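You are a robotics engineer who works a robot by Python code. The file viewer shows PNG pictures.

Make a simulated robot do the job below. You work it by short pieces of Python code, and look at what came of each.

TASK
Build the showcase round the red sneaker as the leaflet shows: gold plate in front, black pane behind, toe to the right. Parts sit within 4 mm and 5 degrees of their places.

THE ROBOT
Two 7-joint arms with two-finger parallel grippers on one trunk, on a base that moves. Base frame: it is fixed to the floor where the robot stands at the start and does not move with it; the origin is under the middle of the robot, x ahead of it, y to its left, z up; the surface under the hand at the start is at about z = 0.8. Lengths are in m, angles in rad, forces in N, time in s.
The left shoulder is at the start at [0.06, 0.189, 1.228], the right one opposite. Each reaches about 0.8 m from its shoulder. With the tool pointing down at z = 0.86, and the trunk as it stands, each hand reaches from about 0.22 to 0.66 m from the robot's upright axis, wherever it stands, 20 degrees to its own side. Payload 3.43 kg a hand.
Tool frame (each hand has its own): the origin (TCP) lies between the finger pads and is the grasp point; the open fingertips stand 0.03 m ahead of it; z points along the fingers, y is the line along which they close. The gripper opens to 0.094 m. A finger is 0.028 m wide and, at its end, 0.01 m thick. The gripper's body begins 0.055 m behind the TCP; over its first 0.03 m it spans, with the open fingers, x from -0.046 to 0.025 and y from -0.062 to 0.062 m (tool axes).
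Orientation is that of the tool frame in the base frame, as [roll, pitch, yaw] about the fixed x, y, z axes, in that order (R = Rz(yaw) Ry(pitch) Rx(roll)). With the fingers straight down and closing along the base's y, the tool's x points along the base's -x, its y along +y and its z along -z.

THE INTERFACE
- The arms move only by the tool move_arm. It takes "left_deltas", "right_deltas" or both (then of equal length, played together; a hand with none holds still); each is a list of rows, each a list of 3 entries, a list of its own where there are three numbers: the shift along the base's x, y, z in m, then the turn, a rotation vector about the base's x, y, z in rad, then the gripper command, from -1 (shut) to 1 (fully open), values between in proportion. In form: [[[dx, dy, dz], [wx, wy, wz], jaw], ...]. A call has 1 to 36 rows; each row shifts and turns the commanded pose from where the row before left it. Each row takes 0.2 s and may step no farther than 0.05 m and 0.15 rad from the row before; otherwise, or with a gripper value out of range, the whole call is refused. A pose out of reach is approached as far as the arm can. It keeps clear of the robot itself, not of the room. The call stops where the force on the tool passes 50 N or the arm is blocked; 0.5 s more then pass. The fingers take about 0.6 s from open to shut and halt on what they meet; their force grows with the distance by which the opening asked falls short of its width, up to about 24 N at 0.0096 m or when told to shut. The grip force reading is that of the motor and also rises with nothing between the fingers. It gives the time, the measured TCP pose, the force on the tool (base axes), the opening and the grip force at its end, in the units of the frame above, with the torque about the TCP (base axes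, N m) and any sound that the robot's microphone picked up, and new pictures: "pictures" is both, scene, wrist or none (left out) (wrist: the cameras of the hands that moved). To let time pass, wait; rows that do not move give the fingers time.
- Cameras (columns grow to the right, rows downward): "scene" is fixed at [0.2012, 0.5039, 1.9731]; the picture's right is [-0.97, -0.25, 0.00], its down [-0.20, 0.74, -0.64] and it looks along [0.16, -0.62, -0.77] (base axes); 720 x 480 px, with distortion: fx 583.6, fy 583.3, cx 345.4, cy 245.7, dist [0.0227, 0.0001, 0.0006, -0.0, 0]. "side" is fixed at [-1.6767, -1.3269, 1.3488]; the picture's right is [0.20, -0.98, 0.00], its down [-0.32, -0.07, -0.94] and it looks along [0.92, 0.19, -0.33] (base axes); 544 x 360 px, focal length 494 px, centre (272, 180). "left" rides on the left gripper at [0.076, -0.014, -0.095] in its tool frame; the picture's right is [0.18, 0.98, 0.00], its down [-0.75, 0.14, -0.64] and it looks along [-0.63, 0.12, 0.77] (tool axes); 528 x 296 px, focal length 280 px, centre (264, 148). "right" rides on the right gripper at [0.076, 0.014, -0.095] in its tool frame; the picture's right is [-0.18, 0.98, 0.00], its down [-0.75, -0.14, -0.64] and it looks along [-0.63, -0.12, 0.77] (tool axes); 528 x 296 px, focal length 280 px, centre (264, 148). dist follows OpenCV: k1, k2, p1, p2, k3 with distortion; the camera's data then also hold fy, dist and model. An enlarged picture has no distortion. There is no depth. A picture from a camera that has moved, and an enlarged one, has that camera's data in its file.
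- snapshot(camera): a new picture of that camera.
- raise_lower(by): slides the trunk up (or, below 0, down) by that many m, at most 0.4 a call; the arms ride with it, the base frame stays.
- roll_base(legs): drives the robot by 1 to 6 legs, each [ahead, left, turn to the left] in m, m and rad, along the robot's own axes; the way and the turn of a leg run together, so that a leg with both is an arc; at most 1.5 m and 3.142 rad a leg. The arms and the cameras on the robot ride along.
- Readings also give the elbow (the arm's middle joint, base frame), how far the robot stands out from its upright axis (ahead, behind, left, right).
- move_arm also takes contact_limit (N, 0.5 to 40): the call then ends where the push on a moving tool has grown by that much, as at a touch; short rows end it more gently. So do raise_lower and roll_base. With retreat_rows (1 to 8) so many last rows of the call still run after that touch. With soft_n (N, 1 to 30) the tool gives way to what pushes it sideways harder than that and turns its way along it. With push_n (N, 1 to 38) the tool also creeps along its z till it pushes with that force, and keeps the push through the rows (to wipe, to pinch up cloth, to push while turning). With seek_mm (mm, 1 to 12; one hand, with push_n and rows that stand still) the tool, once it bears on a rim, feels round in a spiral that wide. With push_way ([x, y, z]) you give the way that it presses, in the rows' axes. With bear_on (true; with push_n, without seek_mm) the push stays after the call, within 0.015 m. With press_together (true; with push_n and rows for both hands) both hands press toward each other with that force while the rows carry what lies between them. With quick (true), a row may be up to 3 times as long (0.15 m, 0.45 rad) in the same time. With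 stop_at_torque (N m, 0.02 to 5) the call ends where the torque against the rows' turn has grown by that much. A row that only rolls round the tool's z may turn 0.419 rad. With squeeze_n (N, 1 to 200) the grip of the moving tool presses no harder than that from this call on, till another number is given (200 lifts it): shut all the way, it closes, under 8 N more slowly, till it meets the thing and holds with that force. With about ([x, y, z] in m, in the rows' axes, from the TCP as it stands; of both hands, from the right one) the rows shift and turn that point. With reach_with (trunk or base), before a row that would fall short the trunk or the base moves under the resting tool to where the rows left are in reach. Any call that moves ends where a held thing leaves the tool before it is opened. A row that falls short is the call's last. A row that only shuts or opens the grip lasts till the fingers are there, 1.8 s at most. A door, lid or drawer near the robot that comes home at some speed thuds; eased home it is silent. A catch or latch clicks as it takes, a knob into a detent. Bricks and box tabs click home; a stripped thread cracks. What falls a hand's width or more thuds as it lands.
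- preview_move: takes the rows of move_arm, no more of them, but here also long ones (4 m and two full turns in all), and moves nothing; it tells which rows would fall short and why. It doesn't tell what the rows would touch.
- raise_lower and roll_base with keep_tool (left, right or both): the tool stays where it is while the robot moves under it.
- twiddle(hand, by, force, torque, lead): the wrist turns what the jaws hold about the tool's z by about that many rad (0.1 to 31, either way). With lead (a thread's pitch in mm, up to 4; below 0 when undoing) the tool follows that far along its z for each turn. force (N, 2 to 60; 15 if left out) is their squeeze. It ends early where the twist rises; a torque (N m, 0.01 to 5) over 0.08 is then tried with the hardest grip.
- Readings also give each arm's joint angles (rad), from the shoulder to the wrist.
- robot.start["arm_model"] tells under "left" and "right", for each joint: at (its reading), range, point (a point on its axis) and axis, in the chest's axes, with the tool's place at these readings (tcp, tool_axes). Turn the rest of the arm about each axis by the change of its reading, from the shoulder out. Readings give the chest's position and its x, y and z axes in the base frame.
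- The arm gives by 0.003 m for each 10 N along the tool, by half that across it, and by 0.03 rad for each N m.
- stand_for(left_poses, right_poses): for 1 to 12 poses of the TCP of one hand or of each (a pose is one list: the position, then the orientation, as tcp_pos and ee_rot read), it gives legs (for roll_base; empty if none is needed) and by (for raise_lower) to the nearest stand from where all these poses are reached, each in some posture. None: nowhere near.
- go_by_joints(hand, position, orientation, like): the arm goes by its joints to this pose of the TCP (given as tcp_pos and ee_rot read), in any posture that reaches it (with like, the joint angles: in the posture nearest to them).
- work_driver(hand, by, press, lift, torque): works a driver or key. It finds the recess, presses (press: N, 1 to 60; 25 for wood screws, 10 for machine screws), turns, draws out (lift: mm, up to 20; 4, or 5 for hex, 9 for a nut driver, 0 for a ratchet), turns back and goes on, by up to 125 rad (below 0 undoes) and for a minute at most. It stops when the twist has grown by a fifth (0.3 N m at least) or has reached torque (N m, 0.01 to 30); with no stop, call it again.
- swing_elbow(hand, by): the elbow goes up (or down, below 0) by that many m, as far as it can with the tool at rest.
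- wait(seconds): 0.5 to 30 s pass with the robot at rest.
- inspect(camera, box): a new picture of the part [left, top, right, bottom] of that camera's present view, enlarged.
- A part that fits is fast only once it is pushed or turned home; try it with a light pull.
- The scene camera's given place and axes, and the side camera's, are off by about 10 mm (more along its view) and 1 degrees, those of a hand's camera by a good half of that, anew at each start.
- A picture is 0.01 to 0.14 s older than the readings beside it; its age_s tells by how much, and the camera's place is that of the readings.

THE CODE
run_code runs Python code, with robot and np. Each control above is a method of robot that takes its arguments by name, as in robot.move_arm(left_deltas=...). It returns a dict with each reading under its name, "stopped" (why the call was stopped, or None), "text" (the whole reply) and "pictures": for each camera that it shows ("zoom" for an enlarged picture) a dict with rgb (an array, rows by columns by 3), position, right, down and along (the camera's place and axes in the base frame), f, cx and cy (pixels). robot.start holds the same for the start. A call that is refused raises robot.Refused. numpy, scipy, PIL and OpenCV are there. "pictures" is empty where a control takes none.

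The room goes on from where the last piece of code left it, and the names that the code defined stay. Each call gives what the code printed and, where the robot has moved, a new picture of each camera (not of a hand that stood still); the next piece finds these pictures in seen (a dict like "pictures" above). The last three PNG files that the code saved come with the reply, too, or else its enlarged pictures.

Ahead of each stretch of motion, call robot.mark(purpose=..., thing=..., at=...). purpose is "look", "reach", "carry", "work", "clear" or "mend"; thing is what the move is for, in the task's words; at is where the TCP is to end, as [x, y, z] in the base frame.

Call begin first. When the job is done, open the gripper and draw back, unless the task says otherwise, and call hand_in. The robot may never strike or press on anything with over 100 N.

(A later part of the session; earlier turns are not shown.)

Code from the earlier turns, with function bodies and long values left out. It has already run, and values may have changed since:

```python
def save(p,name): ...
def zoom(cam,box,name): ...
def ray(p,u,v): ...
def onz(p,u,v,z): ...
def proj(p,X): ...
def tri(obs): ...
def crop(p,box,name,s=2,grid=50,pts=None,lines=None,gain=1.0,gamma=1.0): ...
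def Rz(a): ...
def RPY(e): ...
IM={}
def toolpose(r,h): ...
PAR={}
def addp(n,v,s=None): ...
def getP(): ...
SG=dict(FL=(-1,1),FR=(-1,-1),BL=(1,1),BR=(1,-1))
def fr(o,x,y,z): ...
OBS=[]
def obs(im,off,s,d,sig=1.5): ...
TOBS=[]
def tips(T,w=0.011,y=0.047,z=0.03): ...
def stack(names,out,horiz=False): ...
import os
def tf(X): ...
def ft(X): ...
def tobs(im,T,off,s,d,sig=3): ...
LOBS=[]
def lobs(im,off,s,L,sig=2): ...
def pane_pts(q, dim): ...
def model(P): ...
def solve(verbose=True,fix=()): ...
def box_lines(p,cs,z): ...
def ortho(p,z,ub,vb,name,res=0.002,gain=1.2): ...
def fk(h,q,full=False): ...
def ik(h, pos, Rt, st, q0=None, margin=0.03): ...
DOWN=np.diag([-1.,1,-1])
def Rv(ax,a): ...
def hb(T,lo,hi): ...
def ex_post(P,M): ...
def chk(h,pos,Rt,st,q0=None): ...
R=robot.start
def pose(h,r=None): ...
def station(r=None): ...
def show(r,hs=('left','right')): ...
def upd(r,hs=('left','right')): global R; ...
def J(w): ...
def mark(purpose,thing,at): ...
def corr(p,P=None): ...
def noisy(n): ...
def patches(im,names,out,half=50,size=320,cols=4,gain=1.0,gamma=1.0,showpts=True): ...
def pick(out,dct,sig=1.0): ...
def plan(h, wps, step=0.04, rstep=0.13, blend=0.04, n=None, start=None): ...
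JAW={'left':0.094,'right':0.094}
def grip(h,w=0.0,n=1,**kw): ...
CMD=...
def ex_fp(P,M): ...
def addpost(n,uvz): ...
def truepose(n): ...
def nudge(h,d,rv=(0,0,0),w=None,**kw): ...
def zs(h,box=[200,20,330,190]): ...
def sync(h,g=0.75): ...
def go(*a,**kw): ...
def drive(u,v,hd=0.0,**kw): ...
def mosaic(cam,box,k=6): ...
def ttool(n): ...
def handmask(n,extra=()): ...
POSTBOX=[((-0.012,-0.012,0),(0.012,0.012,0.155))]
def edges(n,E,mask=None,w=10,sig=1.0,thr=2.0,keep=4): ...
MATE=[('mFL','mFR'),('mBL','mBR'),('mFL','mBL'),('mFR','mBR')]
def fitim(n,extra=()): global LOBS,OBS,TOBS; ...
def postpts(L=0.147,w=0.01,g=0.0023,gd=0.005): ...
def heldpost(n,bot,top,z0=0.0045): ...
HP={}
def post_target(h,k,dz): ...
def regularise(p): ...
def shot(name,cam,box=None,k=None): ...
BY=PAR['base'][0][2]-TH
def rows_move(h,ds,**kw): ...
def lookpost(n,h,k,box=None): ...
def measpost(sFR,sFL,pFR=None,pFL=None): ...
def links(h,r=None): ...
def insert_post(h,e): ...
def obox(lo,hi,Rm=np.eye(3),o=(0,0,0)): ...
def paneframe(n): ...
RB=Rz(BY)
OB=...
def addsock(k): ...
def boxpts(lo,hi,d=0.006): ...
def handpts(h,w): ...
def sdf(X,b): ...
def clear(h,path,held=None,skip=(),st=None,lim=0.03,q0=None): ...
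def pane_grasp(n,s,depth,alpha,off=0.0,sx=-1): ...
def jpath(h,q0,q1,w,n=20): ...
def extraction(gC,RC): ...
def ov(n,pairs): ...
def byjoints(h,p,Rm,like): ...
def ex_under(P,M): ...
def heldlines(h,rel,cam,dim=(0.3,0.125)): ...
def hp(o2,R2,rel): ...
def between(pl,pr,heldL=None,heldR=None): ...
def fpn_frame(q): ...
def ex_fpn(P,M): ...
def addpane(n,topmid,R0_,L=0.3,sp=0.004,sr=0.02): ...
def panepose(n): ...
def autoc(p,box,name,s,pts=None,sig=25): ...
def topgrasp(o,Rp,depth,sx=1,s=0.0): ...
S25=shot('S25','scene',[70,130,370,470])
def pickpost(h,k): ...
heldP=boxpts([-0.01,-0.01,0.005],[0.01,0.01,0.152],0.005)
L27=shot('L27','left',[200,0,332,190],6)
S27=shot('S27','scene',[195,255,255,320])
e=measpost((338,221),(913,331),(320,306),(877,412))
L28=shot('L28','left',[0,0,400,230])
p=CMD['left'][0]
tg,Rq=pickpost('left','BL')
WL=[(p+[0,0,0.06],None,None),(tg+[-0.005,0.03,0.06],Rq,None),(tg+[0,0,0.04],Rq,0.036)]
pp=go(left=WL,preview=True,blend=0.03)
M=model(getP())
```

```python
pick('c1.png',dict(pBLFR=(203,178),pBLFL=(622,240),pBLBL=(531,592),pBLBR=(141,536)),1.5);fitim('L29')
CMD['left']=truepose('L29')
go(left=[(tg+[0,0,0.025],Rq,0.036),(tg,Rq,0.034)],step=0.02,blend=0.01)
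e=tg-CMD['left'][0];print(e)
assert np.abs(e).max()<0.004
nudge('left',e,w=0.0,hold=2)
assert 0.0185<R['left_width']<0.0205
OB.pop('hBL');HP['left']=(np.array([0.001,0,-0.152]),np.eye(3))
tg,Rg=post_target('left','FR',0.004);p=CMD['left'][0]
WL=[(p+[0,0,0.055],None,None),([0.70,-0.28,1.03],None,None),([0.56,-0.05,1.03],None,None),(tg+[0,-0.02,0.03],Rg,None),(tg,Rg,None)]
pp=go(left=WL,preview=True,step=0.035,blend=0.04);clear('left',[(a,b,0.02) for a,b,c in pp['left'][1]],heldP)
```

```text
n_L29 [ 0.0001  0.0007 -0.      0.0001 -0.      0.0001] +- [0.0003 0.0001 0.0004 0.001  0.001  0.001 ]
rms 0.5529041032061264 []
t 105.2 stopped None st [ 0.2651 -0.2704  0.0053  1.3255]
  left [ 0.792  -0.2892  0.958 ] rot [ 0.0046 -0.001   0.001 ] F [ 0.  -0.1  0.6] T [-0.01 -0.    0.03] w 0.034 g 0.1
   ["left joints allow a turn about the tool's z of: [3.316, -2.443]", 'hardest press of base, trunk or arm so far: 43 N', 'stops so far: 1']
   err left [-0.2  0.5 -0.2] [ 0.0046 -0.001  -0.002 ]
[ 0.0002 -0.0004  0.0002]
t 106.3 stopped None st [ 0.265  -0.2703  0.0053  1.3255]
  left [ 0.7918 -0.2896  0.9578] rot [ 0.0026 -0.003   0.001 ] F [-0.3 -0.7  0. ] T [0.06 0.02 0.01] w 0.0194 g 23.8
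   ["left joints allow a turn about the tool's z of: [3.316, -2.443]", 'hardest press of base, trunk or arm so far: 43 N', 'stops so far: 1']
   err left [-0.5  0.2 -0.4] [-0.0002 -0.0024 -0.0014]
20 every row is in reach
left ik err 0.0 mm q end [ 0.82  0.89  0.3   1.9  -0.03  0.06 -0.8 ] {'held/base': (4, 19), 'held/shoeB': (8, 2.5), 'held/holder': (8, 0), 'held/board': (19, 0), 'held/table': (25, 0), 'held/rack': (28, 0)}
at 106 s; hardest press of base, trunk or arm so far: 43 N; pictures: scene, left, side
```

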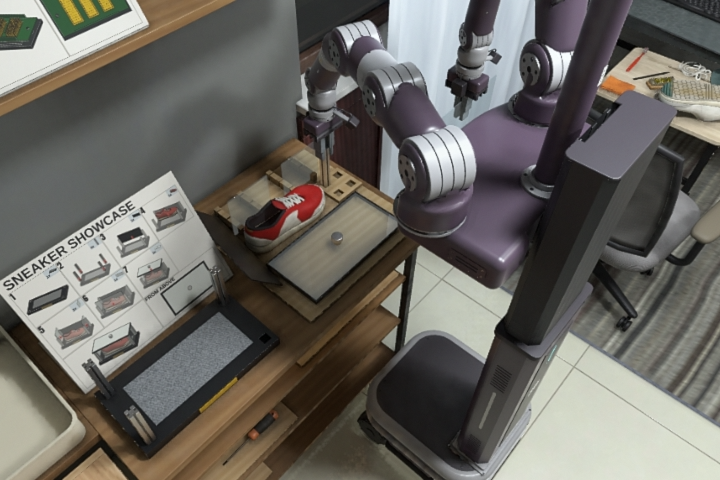

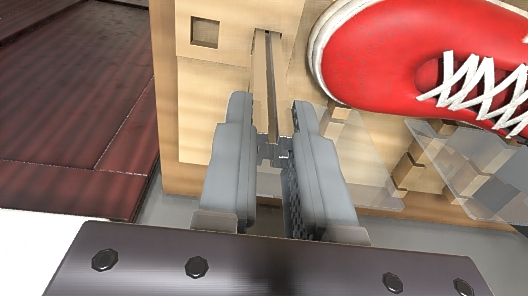

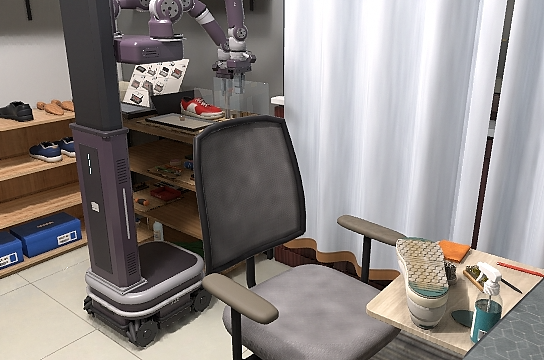

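```python
WL=[(p+[0,0,0.06],None,None),([0.69,-0.293,1.035],None,None),([0.59,-0.06,1.03],None,None),(tg+[0.005,-0.025,0.03],Rg,None),(tg,Rg,None)]
mark('carry','post',tg-[0,0,0.024])
go(left=WL,step=0.035,blend=0.04)
lookpost('L30','left','FR')
```

```text
t 111.7 stopped None st [ 0.264  -0.2686  0.0053  1.3256]
  left [0.5486 0.1618 0.9804] rot [ 0.0016  0.001  -0.008 ] F [ 0.1 -1.  -0.4] T [-0.02 -0.01  0.03] w 0.0194 g 23.9
   ["left joints allow a turn about the tool's z of: [2.443, -4.363]", 'hardest press of base, trunk or arm so far: 43 N', 'stops so far: 1']
   err left [-0.6 -1.4 -0.3] [0.0016 0.001  0.0017]
L30 [('mFL-mFR', 10, -0.1)]
bottom - socket mm (by readings) [-0.8 -1.3  3.1]
at 112 s; hardest press of base, trunk or arm so far: 43 N; pictures: scene, left, side, c1.png
```

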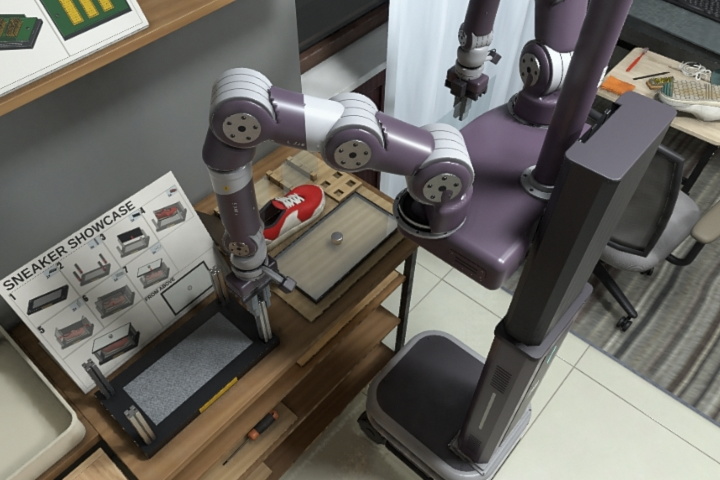

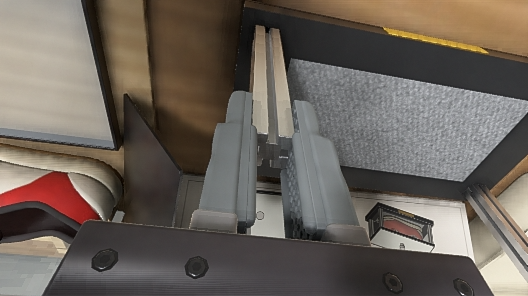

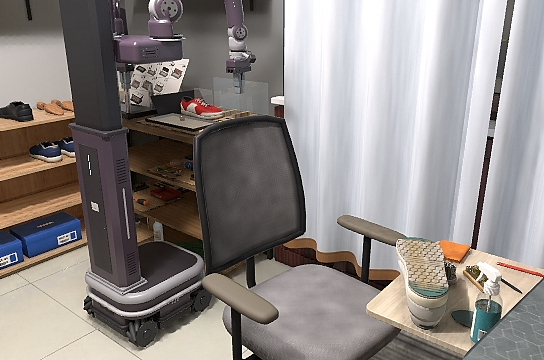

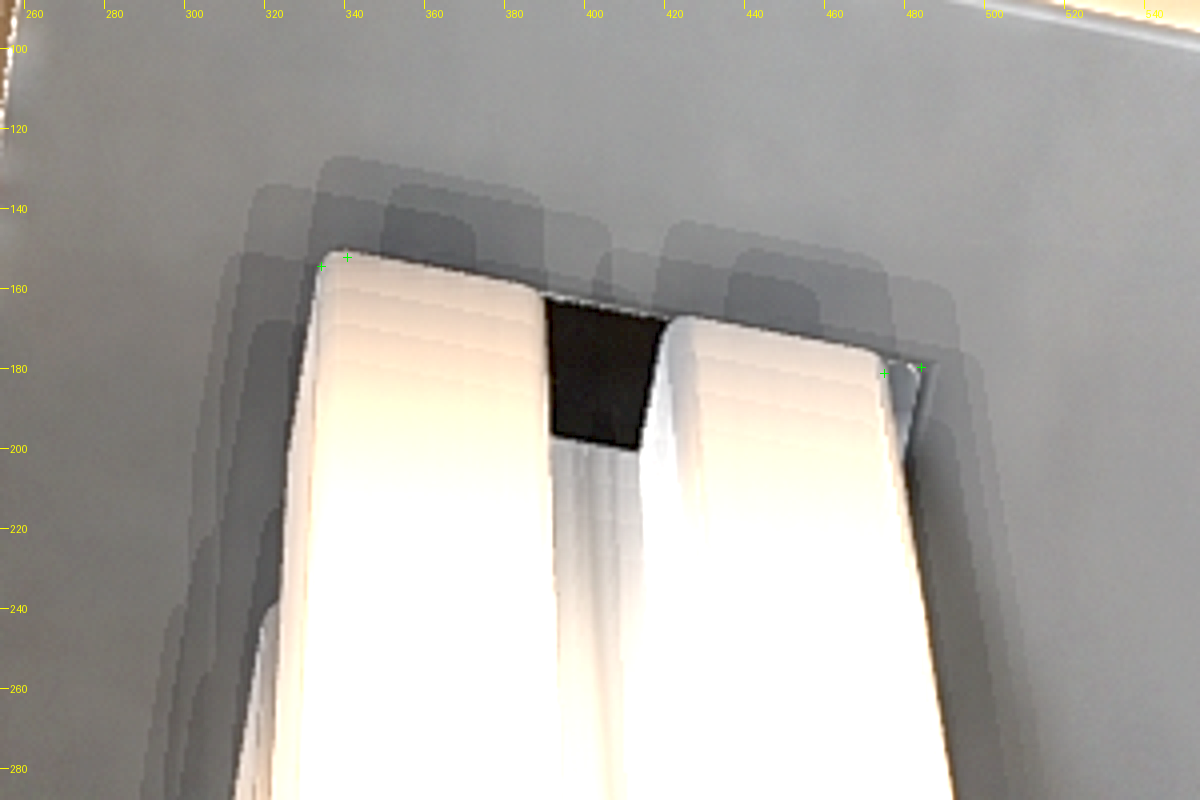

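```python
e=measpost((346,257),(921,366),(322,246),(883,353))
L31=shot('L31','left',[60,0,528,240])
zb=insert_post('left',e)
```

```text
n_L30 [ 0.      0.     -0.0001  0.      0.      0.0001] +- [0.0002 0.0002 0.0004 0.001  0.001  0.0009]
rms 0.1598260410619142 []
post edge len 0.019911907694009592 yaw err 0.0009325884299152404
bottom - socket mm [-1.44 -1.37  3.02]
t 114.0 stopped stopped in row 7 (left hand): the force on the tool changed by as much as was asked; the commanded pose now lies on the row's line, as far along as the tool got st [ 0.2638 -0.2685  0.0054  1.3255]
  left [0.5511 0.1629 0.9561] rot [-0.0026  0.005  -0.007 ] F [-2.3 -0.2 -0.9] T [ 0.01  0.18 -0.01] w 0.0194 g 23.6
   ["left joints allow a turn about the tool's z of: [4.887, -6.283]", 'hardest press of base, trunk or arm so far: 43 N', 'stops so far: 1', "stopped in row 7 (left hand): the force on the tool changed by as much as was asked; the commanded pose now lies on the row's line, as far along as the tool got"]
bottom z 0.8040999999999998
at 114 s; hardest press of base, trunk or arm so far: 43 N; pictures: scene, left, side, 704_zoom.png, 705_zoom.png, 706_zoom.png
```

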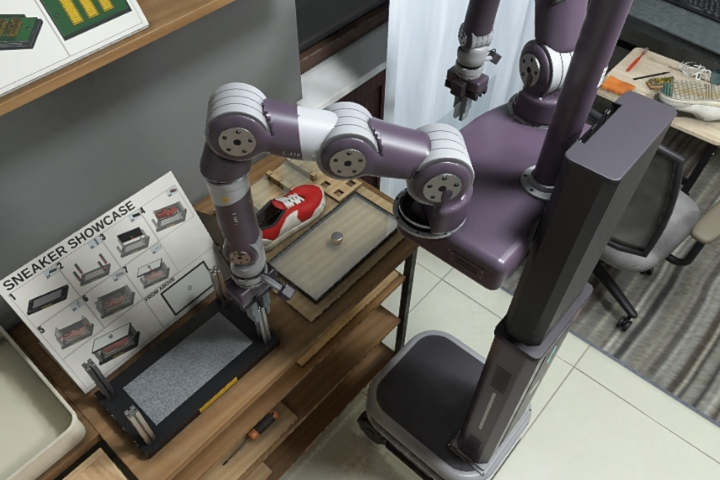

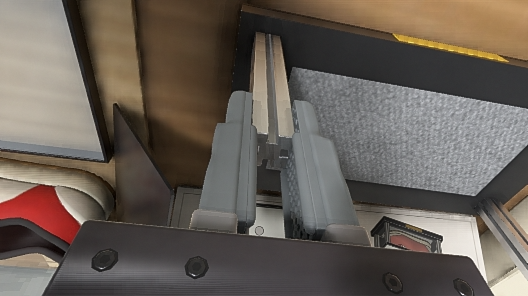

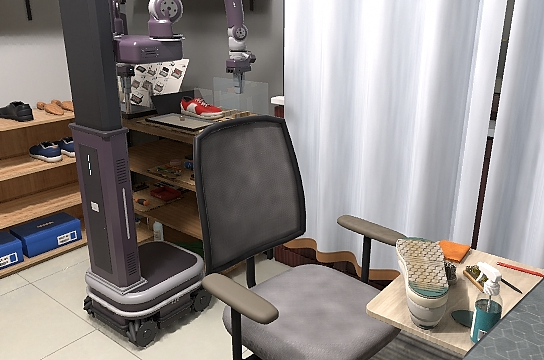

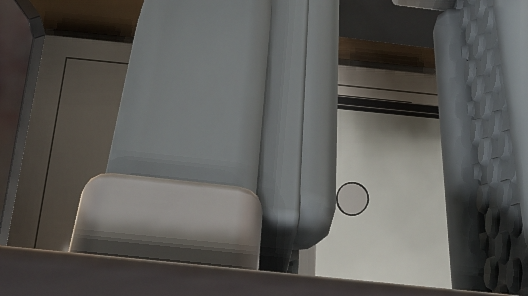

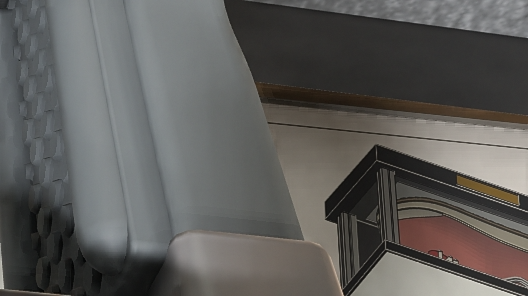

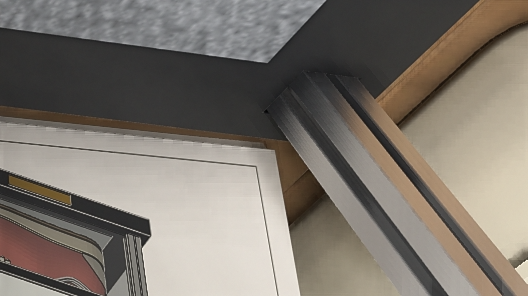

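```python
addsock('FR');M=model(getP())
KP=np.array([M['k'+a] for a in('BF','BB','TB','TF','TFu','BFu')])
edges('L31',MATE,handmask('L31',POSTBOX),w=12);edges('L28',MATE,handmask('L28',POSTBOX),w=12);edges('L24',MATE,handmask('L24'),w=12)
crop(L31,[100,320,620,960],'c1.png',s=1.8,grid=50,pts=proj(corr(L31),KP),gain=1.7,gamma=0.75)
crop(L28,[200,0,900,920],'c2.png',s=1.3,grid=50,pts=proj(corr(L28),KP),gain=1.5,gamma=0.8)
crop(S25,[720,440,1320,980],'c3.png',s=2,grid=50,pts=proj(corr(S25),KP),gain=1.6,gamma=0.75)
```

```text
L31 [('mFL-mFR', 77, -0.0), ('mBL-mBR', 45, -0.1), ('mFL-mBL', 70, 0.4)]
L28 [('mBL-mBR', 24, 3.7), ('mFR-mBR', 17, -1.1)]
L24 [('mBL-mBR', 63, 1.6)]
at 114 s; hardest press of base, trunk or arm so far: 43 N; pictures: c1.png, c2.png, c3.png
```

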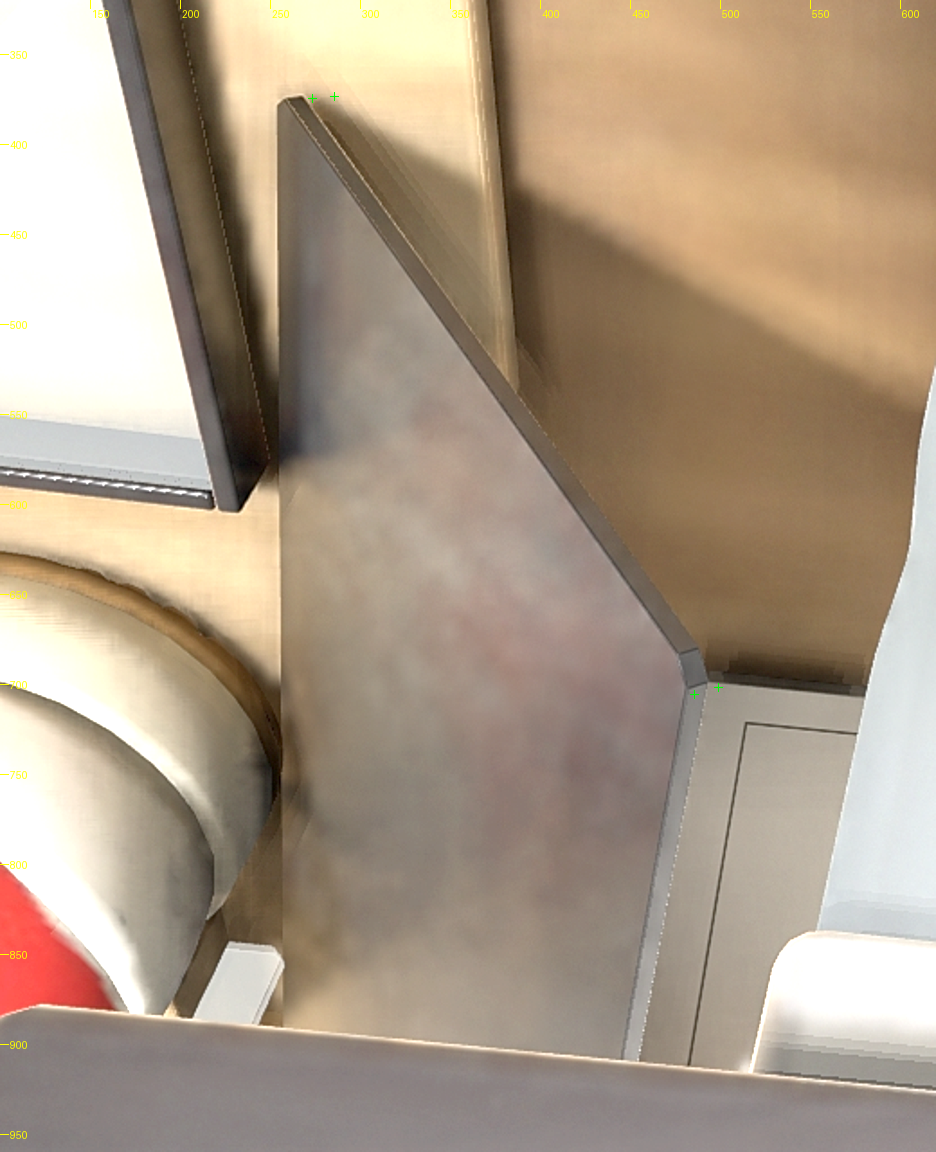

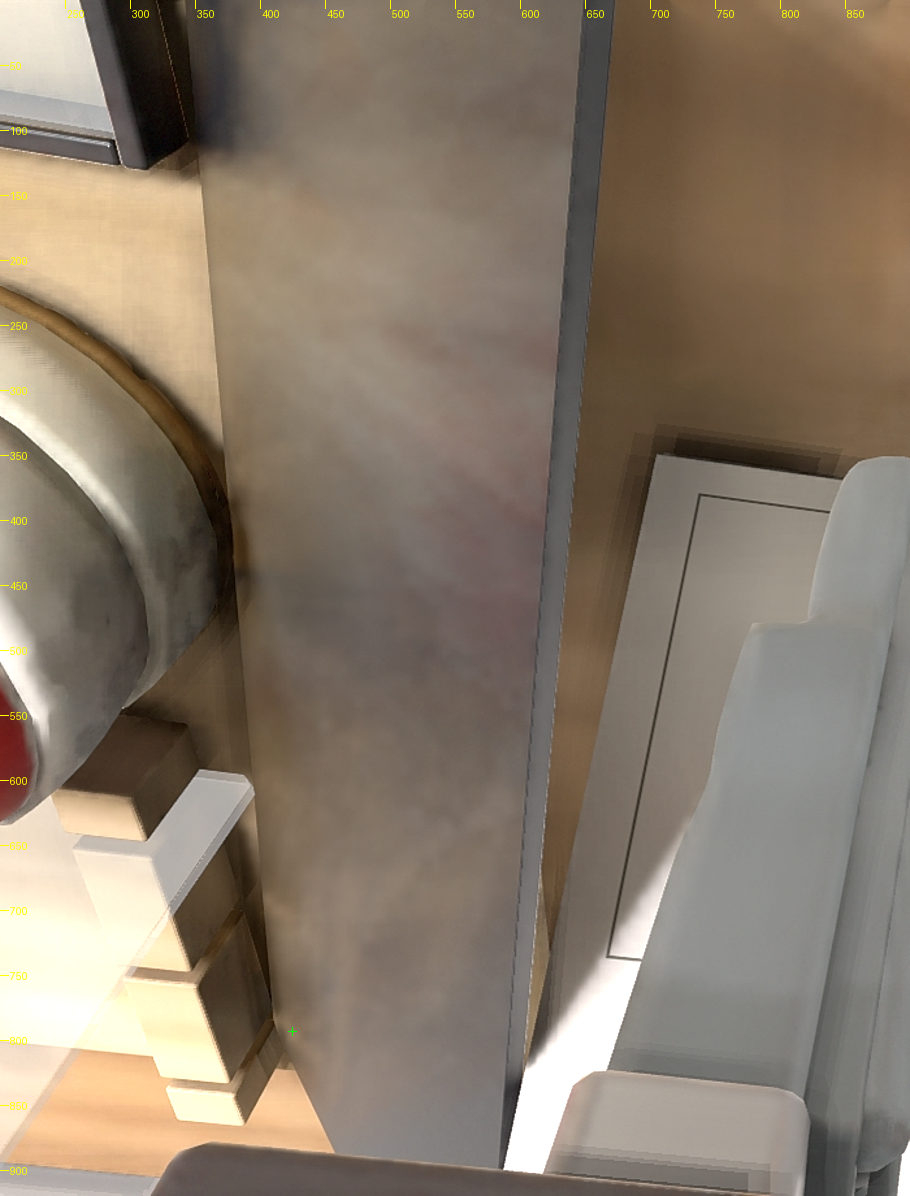

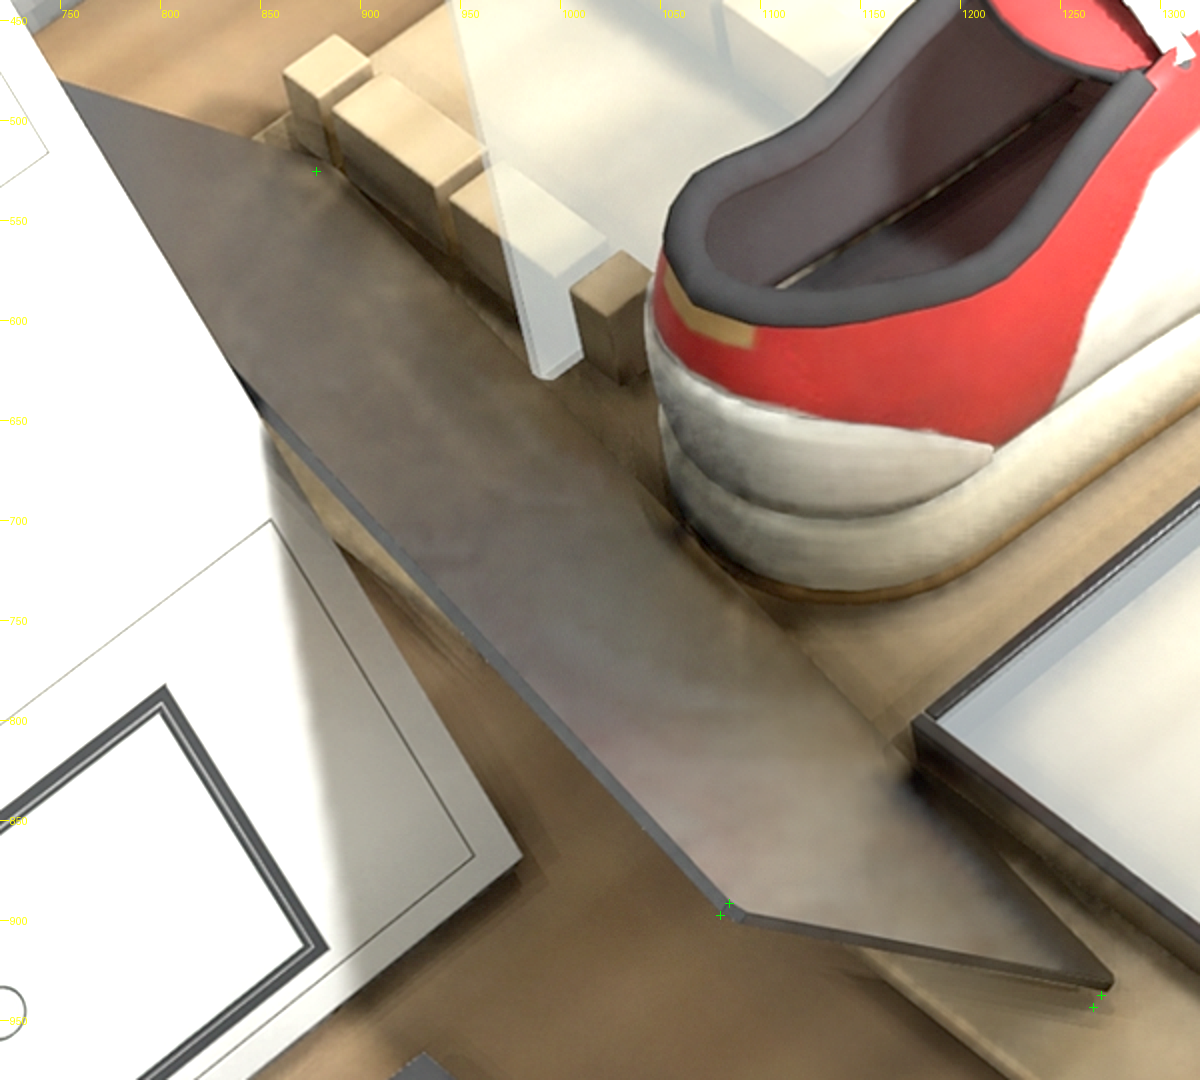

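```python
ok,Rk=paneframe('k');addpane('K',ok+Rk@[0.15,0.0015,0.125],Rk,sp=0.01,sr=0.1)
def pl(n,im,off,s,d,sig=1.2):
    L=[]
    for k,ps in d.items():
        a,b=k.split('-');L+=[(n+a,n+b,x,y) for x,y in ps]
    lobs(im,off,s,L,sig)
pl('K','L31',(100,320),1.8,{'B0m-B1m':[(278,110),(284,1020)],'B0m-T0m':[(289,101),(678,652)],'B0p-T0p':[(305,98),(696,646)],'T0m-T1m':[(686,690),(624,1058)],'T0p-T1p':[(706,686),(639,1060)]})
pl('K','L28',(200,0),1.3,{'B0m-B1m':[(187,5),(272,1000)],'T0m-T1m':[(581,2),(503,1100)],'T0p-T1p':[(615,2),(527,1060)],'B1m-T1m':[(296,1072),(334,1150)]})
pl('K','S25',(720,440),2,{'T0p-T1p':[(262,420),(722,912)],'B0p-T0p':[(745,922),(1100,990)],'B1m-T1m':[(65,80),(250,140)],'B0m-B1m':[(1112,975),(950,815)]})
def part(keys):
    global OBS,LOBS,TOBS
    sv=(OBS,LOBS,TOBS);ims=[k[2:] for k in keys if k.startswith('n_')];objs=[k[4:] for k in keys if k.startswith('fpn_')]+[k[3:] for k in keys if k.startswith('fp_')]+[k[2:] for k in keys if k.startswith('X_')]
    f=lambda o:o[0] in ims or any(o[1].startswith(b) for b in objs)
    OBS=[o for o in sv[0] if f(o)];LOBS=[o for o in sv[1] if f(o)];TOBS=[]
    try: solve(keys,fix=[k for k in PAR if k not in keys])
    finally: OBS,LOBS,TOBS=sv
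part(['fpn_K','n_L31','n_L28'])
oK,RK=panepose('K');print(oK,RK,np.degrees(np.arccos(RK[2,2])));M=model(getP())
for k in('B0','B1','T0','T1'): print(k,tf(M['K'+k]))
OB['K']=obox([-0.15,-0.0015,-0.125],[0.15,0.0015,0],RK,oK)
foot=oK-0.125*RK[:,2];lean0=np.arccos(RK[2,2])
def Kat(lean,df=(0,0,0)):
    Rm=Rv(RK[:,0],lean0-lean)@RK;return foot+np.array(df)+0.125*Rm[:,2],Rm
lg=np.radians(17);oG,RG=Kat(lg);print(np.degrees(np.arccos(RG[2,2])))
sK=-0.036
gK,RgK=topgrasp(oG,RG,0.022,sx=-1,s=sK)
wo=0.05
# start: the under finger's rail is 5 mm beyond the present top edge, the edge 22 mm behind the TCP
edge=oK+sK*RK[:,0];ny=RG[:,1]
sK0=edge+0.022*RgK[:,2]-(wo/2-0.0022-0.0015-0.005)*ny
preK=sK0-0.075*RgK[:,2];print(gK,sK0,preK)
p=pose('left')[0];JAW['left']=0.038
WL=[(p+[0,0,0.06],None,None),(preK+[-0.04,0.0,0.035],RgK,wo),(preK,RgK,wo)]
pp=go(left=WL,preview=True,step=0.03,blend=0.025);JAW['left']=0.0
ql=clear('left',pp['left'][1]);print(np.array(ql).round(2));q2=clear('left',[(preK+t*(sK0-preK),RgK,wo) for t in np.linspace(0,1,6)],q0=ql[-1])
```

```text
n_L28 [ 0.0006 -0.0005 -0.0003  0.0003 -0.0001  0.0004] +- [0.0002 0.0002 0.0004 0.0009 0.0009 0.0009]
n_L31 [ 0.0001 -0.      0.0001  0.0001  0.0002  0.0004] +- [0.0002 0.0002 0.0002 0.0008 0.0009 0.0007]
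fpn_K [ 0.7938  0.0874  0.9037 -0.0353  0.0047  0.0044] +- [0.0011 0.0005 0.0012 0.0022 0.0026 0.0015]
rms 0.9029866608911109 []
[0.7938 0.0874 0.9037] [[ 0.9917  0.0989  0.0823]
 [-0.1287  0.7644  0.6318]
 [-0.0004 -0.6372  0.7707]] 39.57993979472275
B0 [0.6348 0.0277 0.8074]
B1 [ 0.9323 -0.0109  0.8073]
T0 [0.645  0.1067 0.9037]
T1 [0.9425 0.0681 0.9036]
17.000010990053678
[0.7517 0.0429 0.9058] [0.7553 0.0702 0.8874] [0.7581 0.0919 0.9591]
11 every row is in reach
left ik err 0.0 mm q end [ 0.47  1.49 -0.25  1.31  0.34  0.8  -0.87] {'hand/postFR': (9, 0), 'hand/postBR': (18, 5.5), 'hand/K': (25, 10)}
[[ 0.8   1.14 -0.13  2.12 -0.21  0.02 -0.61]
 [ 0.8   1.06 -0.15  2.17 -0.06  0.06 -0.76]
 [ 0.77  1.03 -0.15  2.16  0.1   0.14 -0.89]
 [ 0.71  1.06 -0.16  2.08  0.21  0.23 -0.96]
 [ 0.66  1.1  -0.17  1.99  0.27  0.33 -0.98]
 [ 0.62  1.14 -0.18  1.89  0.31  0.42 -0.99]
 [ 0.57  1.19 -0.19  1.78  0.33  0.52 -0.98]
 [ 0.53  1.25 -0.21  1.66  0.36  0.63 -0.96]
 [ 0.5   1.33 -0.22  1.53  0.36  0.72 -0.94]
 [ 0.48  1.44 -0.24  1.38  0.35  0.77 -0.89]
 [ 0.47  1.49 -0.25  1.31  0.34  0.8  -0.87]]
left ik err 0.0 mm q end [ 0.44  1.64 -0.18  1.14  0.37  0.74 -0.87] {'hand/leaflet': (4, 5), 'hand/K': (6, 4.5), 'hand/shoeA': (29, 5)}
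at 114 s; hardest press of base, trunk or arm so far: 43 N; pictures: scene, side
```

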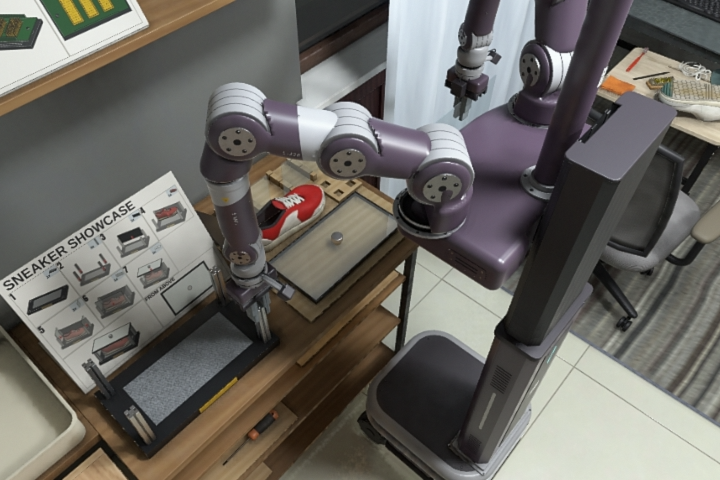

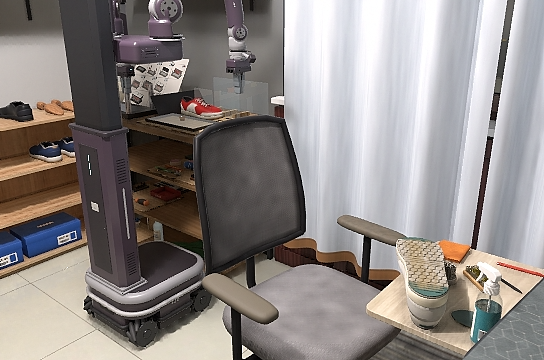

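```python
sK=-0.041
edge=oK+sK*RK[:,0]
sK0=edge+0.022*RgK[:,2]-(wo/2-0.0022-0.0015-0.005)*ny;preK=sK0-0.072*RgK[:,2]
mark('clear','post',pose('left')[0]+[0,0,0.06])
grip('left',0.038);CMD['left']=pose('left');p=CMD['left'][0]
WL=[(p+[0,0,0.06],None,None),([0.66,0.11,1.025],Rz(-0.08)@DOWN,0.044),(preK+[-0.01,0.004,0.02],RgK,wo),(preK,RgK,wo)]
pp=go(left=WL,preview=True,step=0.03,blend=0.025);ql=clear('left',pp['left'][1])
mark('reach','black pane',preK)
go(left=WL,step=0.03,blend=0.025);print(R['left_joint angles'])
L32=shot('L32','left',[130,0,400,230])
M=model(getP())
def seg(n,a,b,t0=0,t1=1):
    M=model(getP());return tuple(proj(corr(IM[n]),np.array([M[a]+t0*(M[b]-M[a]),M[a]+t1*(M[b]-M[a])])))
crop(L32,[0,0,1080,920],'c1.png',s=1.1,grid=100,lines=[seg('L32','KT0p','KT1p',0.25,1),seg('L32','KB0m','KB1m',0.25,1)],gain=1.3)
```

```text
t 114.5 stopped None st [ 0.2641 -0.2685  0.0053  1.3256]
  left [0.5504 0.1631 0.9557] rot [-0.0056  0.004  -0.009 ] F [ 0.1  0.  -0.6] T [ 0.   -0.02  0.  ] w 0.0376 g 0.0
   ["left joints allow a turn about the tool's z of: [4.887, -6.283]", 'hardest press of base, trunk or arm so far: 43 N', 'stops so far: 1']
12 every row is in reach
left ik err 0.0 mm q end [ 0.48  1.47 -0.22  1.32  0.34  0.78 -0.88] {'hand/postFR': (9, 0), 'hand/K': (22, 11), 'hand/postBR': (22, 8)}
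t 117.6 stopped None st [ 0.2639 -0.2687  0.0053  1.3255]
  left [0.7521 0.0914 0.9561] rot [-0.2952  0.0185 -0.1241] F [0.2 0.1 0.3] T [-0.01 -0.03  0.  ] w 0.0505 g 0.1
   ["left joints allow a turn about the tool's z of: [2.094, -3.84]", 'hardest press of base, trunk or arm so far: 43 N', 'stops so far: 1']
   err left [-0.9 -0.3 -0.2] [ 0.001  -0.0006  0.0041]
[0.48, 1.48, -0.26, 1.349, 0.349, 0.775, -0.885]
at 118 s; hardest press of base, trunk or arm so far: 43 N; pictures: scene, left, side, c1.png
```

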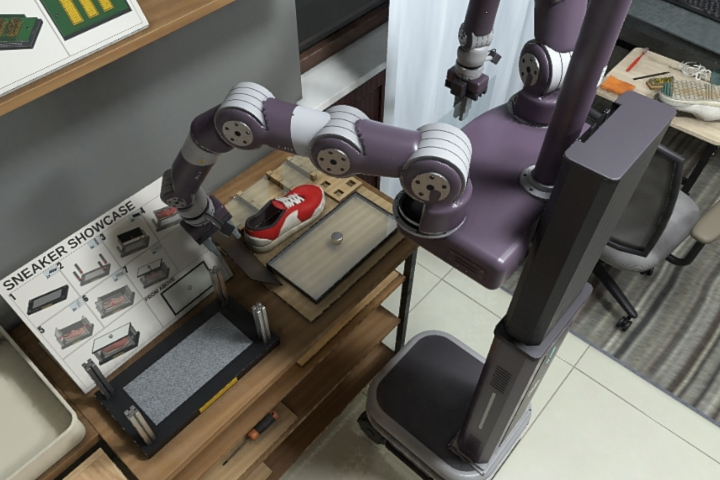

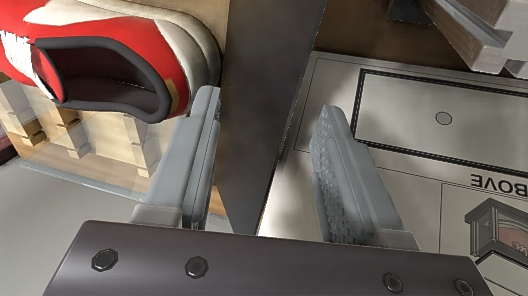

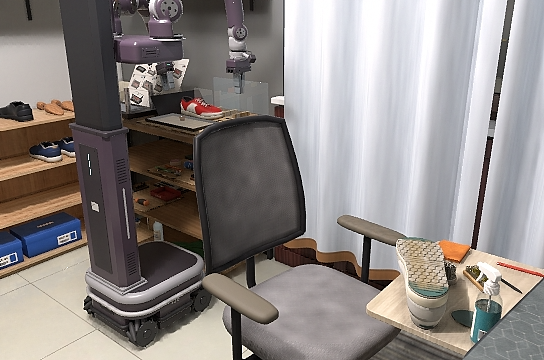

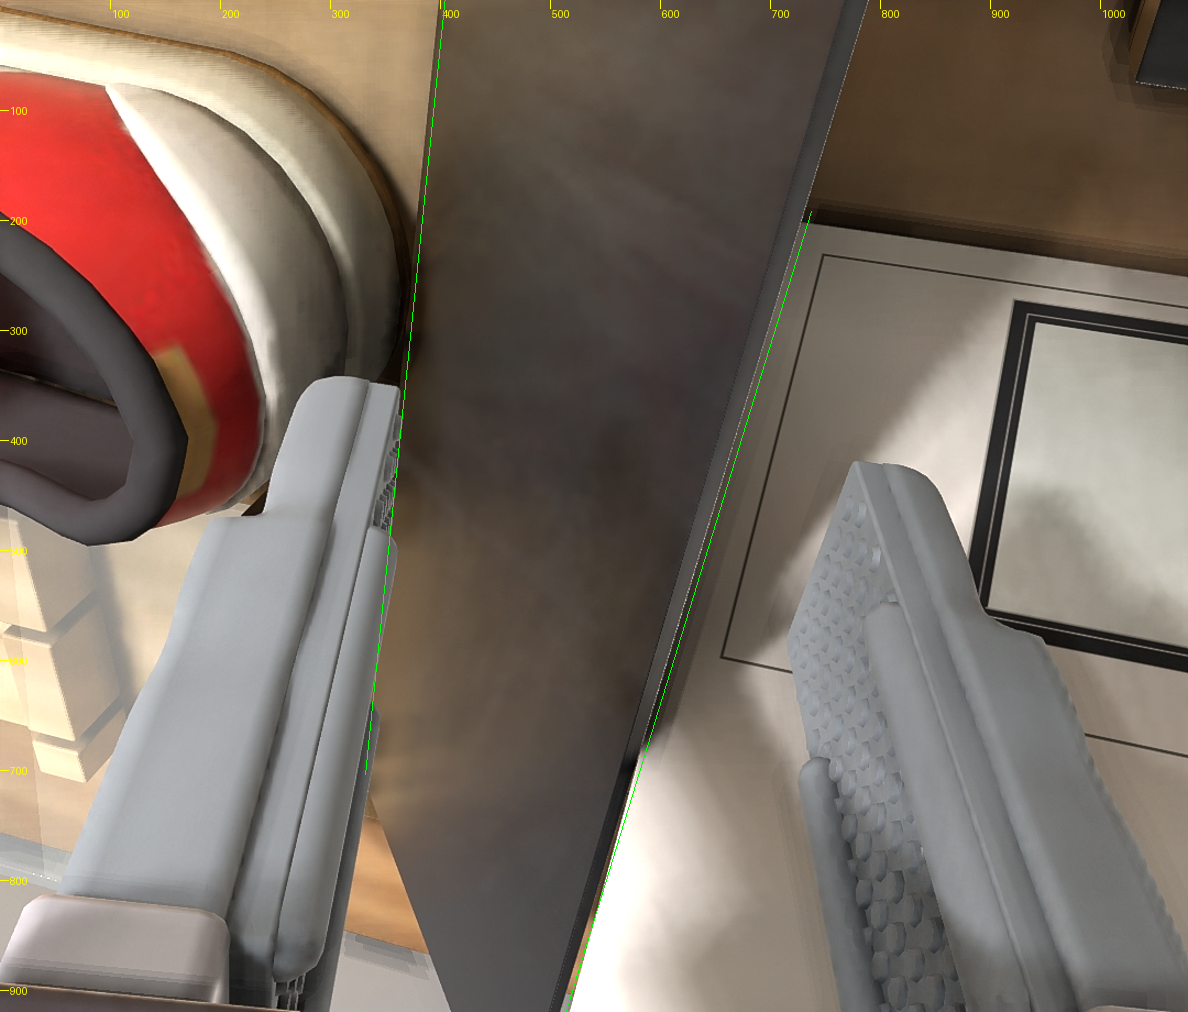

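```python
CMD['left']=truepose('L32')
mark('reach','black pane',sK0)
r=go(left=[(sK0,RgK,wo)],step=0.018,contact_limit=6) if False else go(left=[(sK0,RgK,wo)],step=0.016)
assert not r['stopped'] and np.linalg.norm(R['left_contact_force'])<3
def tcp_for(lean,w,gap=0.0):
    o,Rm=Kat(np.radians(lean));return o+sK*RK[:,0]+0.022*RgK[:,2]-(w/2-0.0022-0.0015-gap)*ny
WL=[(tcp_for(39.6,0.048),RgK,0.048),(tcp_for(33,0.038),RgK,0.038),(tcp_for(26.5,0.028),RgK,0.028),(tcp_for(20.5,0.016),RgK,0.016)]
mark('reach','black pane',WL[-1][0])
go(left=WL,step=0.005,blend=0.004)
L33=shot('L33','left',[130,0,400,230]);crop(L33,[0,0,1080,920],'c1.png',s=0.9,grid=100,gain=1.3)
```

```text
t 119.2 stopped None st [ 0.2639 -0.2687  0.0053  1.3255]
  left [0.7524 0.0711 0.8862] rot [-0.296   0.0227 -0.1315] F [-0.4 -0.   0.2] T [0.01 0.   0.  ] w 0.0505 g 0.0
   ["left joints allow a turn about the tool's z of: [2.094, -3.84]", 'hardest press of base, trunk or arm so far: 43 N', 'stops so far: 1']
   err left [ 2.1  0.3 -1.2] [ 0.0004  0.0025 -0.0039]
t 121.1 stopped None st [ 0.264  -0.2688  0.0053  1.3255]
  left [0.7471 0.0474 0.9064] rot [-0.2917  0.0112 -0.1312] F [ 0.1 -0.5  0.1] T [0.01 0.   0.  ] w 0.0157 g 0.2
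   ["left joints allow a turn about the tool's z of: [2.094, -3.84]", 'hardest press of base, trunk or arm so far: 43 N', 'stops so far: 1']
   err left [-0.   0.8  1.8] [ 0.004  -0.009  -0.0019]
at 121 s; hardest press of base, trunk or arm so far: 43 N; pictures: scene, left, side, c1.png
```

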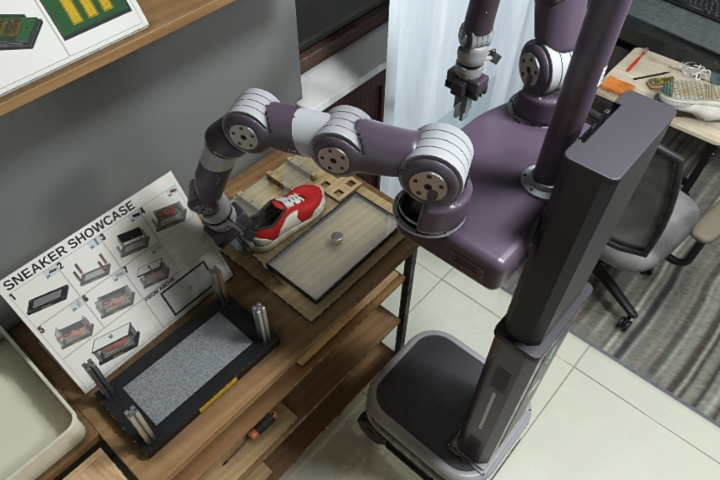

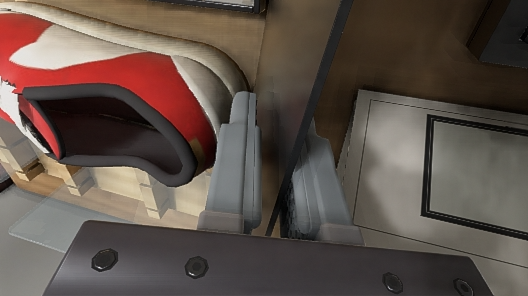

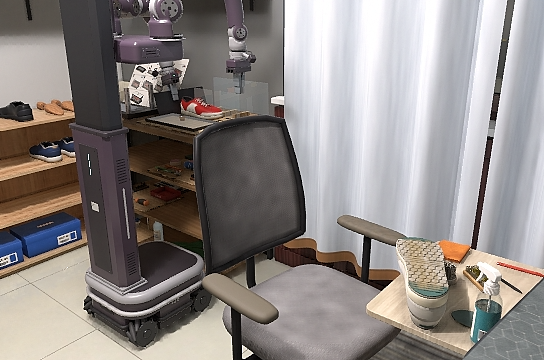

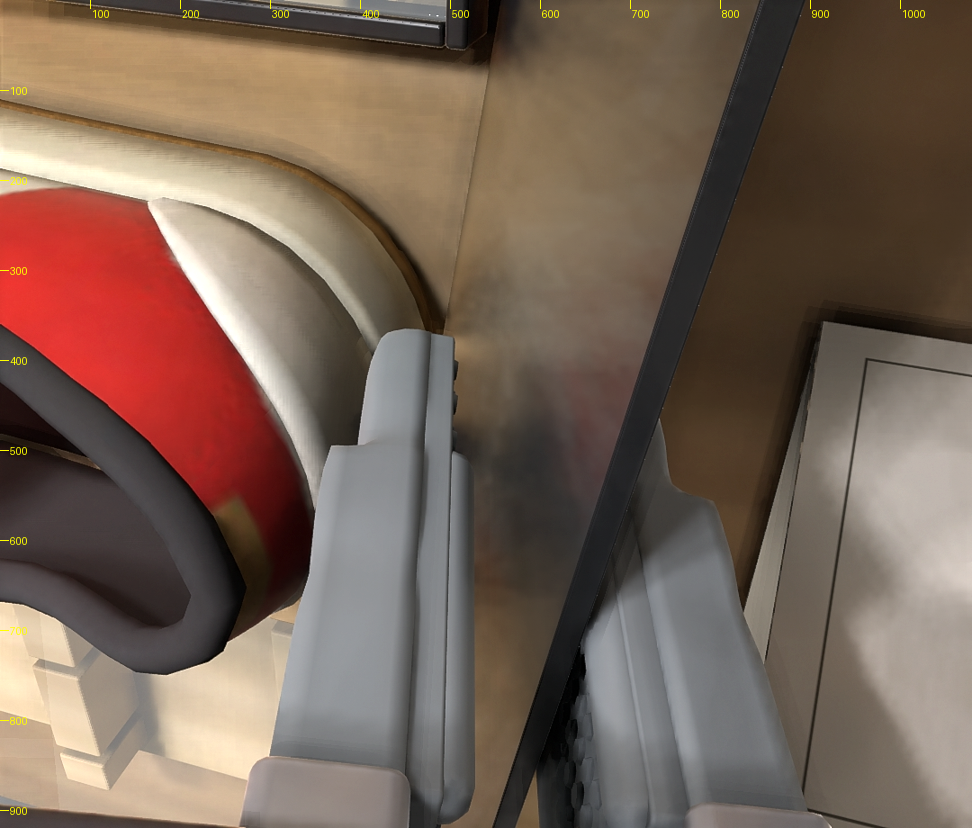

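```python
nudge('left',0.0008*RG[:,2],w=0.0,hold=2)
CMD['left']=(CMD['left'][0],CMD['left'][1])
OB.pop('K')
p,Rm=CMD['left']
# held pane in tool axes: tool x points to the pane's front end
heldK=boxpts([-0.191,-0.0015,-0.022],[0.109,0.0015,0.103],0.004)
RK90=Rz(np.pi/2+BY)@DOWN
back=(tf(M['sBL'])+tf(M['sBR']))/2
tK=back+RB@[0,-0.041,0];tK[2]=0.952+0.008+0.103
WL1=[(p+0.03*RG[:,2]+[0,0.004,0],None,None),(p+[-0.03,0.04,0.09],Rz(-0.13)@Rv([1,0,0],-0.12)@DOWN,None)]
WL2=[([0.64,0.11,1.075],Rz(-0.05)@DOWN,None),([0.62,0.19,1.085],Rz(0.8)@DOWN,None),(tK+[-0.02,0,0.015],RK90,None),(tK,RK90,None)]
pp=go(left=WL1+WL2,preview=True,step=0.022,rstep=0.1,blend=0.025);ql=clear('left',[(a,b,0.007) for a,b,c in pp['left'][1]],heldK);print(np.array(ql).round(2)[::3])
```

```text
t 122.2 stopped None st [ 0.2637 -0.269   0.0053  1.3255]
  left [0.7478 0.0463 0.906 ] rot [-0.2916  0.0134 -0.1329] F [ 0.4 -0.1  3.2] T [-0.08  0.13 -0.06] w 0.007 g 24.1
   ["left joints allow a turn about the tool's z of: [2.094, -3.84]", 'hardest press of base, trunk or arm so far: 43 N', 'stops so far: 1']
   err left [ 0.6 -1.1 -0.7] [ 0.0019 -0.0016 -0.0033]
29 every row is in reach
left ik err 0.0 mm q end [ 0.75  1.22 -0.22  1.36 -0.    0.78  0.8 ] {'held/leaflet': (-7, 8.5), 'held/E1': (6, 0), 'held/postBR': (8, 28), 'held/postBL': (8, 28), 'held/rack': (9, 0), 'held/lid': (11, 0), 'held/board': (11, 0), 'held/shoeA': (13, 0), 'held/table': (17, 0)}
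[[ 0.41  1.52 -0.19  1.35  0.42  0.66 -0.9 ]
 [ 0.43  1.32 -0.2   1.59  0.31  0.55 -0.84]
 [ 0.46  1.12 -0.2   1.85  0.17  0.42 -0.73]
 [ 0.52  0.91 -0.15  2.05  0.03  0.34 -0.61]
 [ 0.58  0.87 -0.15  2.07 -0.    0.35 -0.41]
 [ 0.65  0.88 -0.16  2.03 -0.    0.39 -0.19]
 [ 0.72  0.89 -0.16  1.97 -0.    0.44  0.04]
 [ 0.75  0.96 -0.17  1.82 -0.    0.53  0.3 ]
 [ 0.77  1.06 -0.19  1.63 -0.    0.65  0.57]
 [ 0.76  1.19 -0.22  1.4  -0.    0.76  0.79]]
at 122 s; hardest press of base, trunk or arm so far: 43 N; pictures: scene, left, side
```

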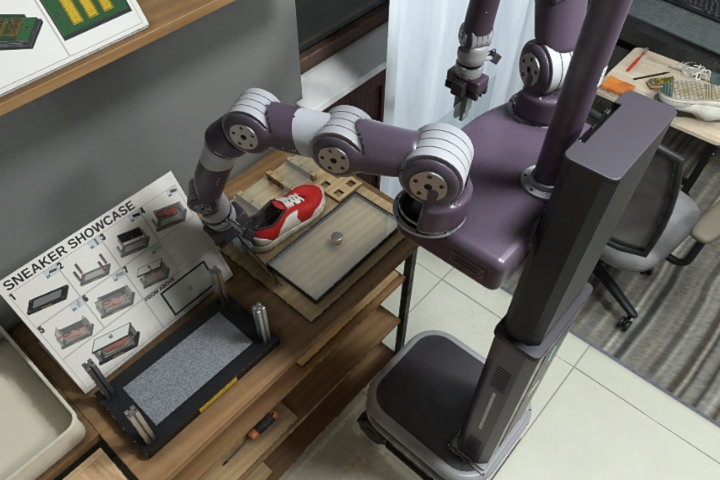

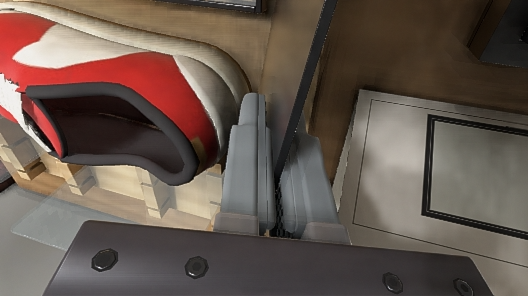

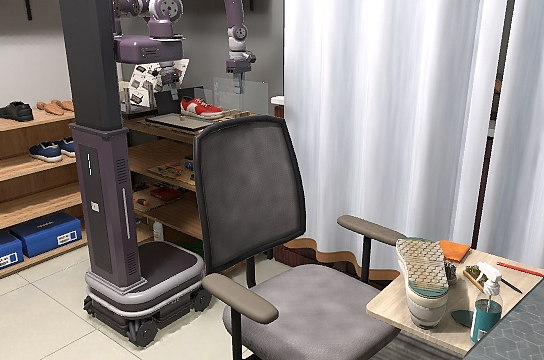

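```python
WL1=[(p+0.03*RG[:,2]+[0,0.004,0],None,None),(p+[-0.035,0.022,0.09],Rz(-0.14)@Rv([1,0,0],-0.12)@DOWN,None)]
WL2=[([0.61,0.075,1.08],Rz(-0.12)@DOWN,None),([0.615,0.17,1.085],Rz(0.8)@DOWN,None),(tK+[-0.02,0,0.018],RK90,None),(tK,RK90,None)]
pp=go(left=WL1+WL2,preview=True,step=0.024,rstep=0.11,blend=0.025);ql=clear('left',[(a,b,0.007) for a,b,c in pp['left'][1]],heldK)
```

```text
28 every row is in reach
left ik err 0.0 mm q end [ 0.75  1.12 -0.02  1.25 -0.    0.78  0.8 ] {'held/E1': (7, 0), 'held/postBR': (8, 27), 'held/postBL': (8, 27), 'held/rack': (9, 0), 'held/lid': (11, 0), 'held/board': (12, 0), 'held/shoeA': (13, 0), 'held/table': (18, 0), 'held/leaflet': (29, 1)}
at 122 s; hardest press of base, trunk or arm so far: 43 N; pictures: scene, side
```

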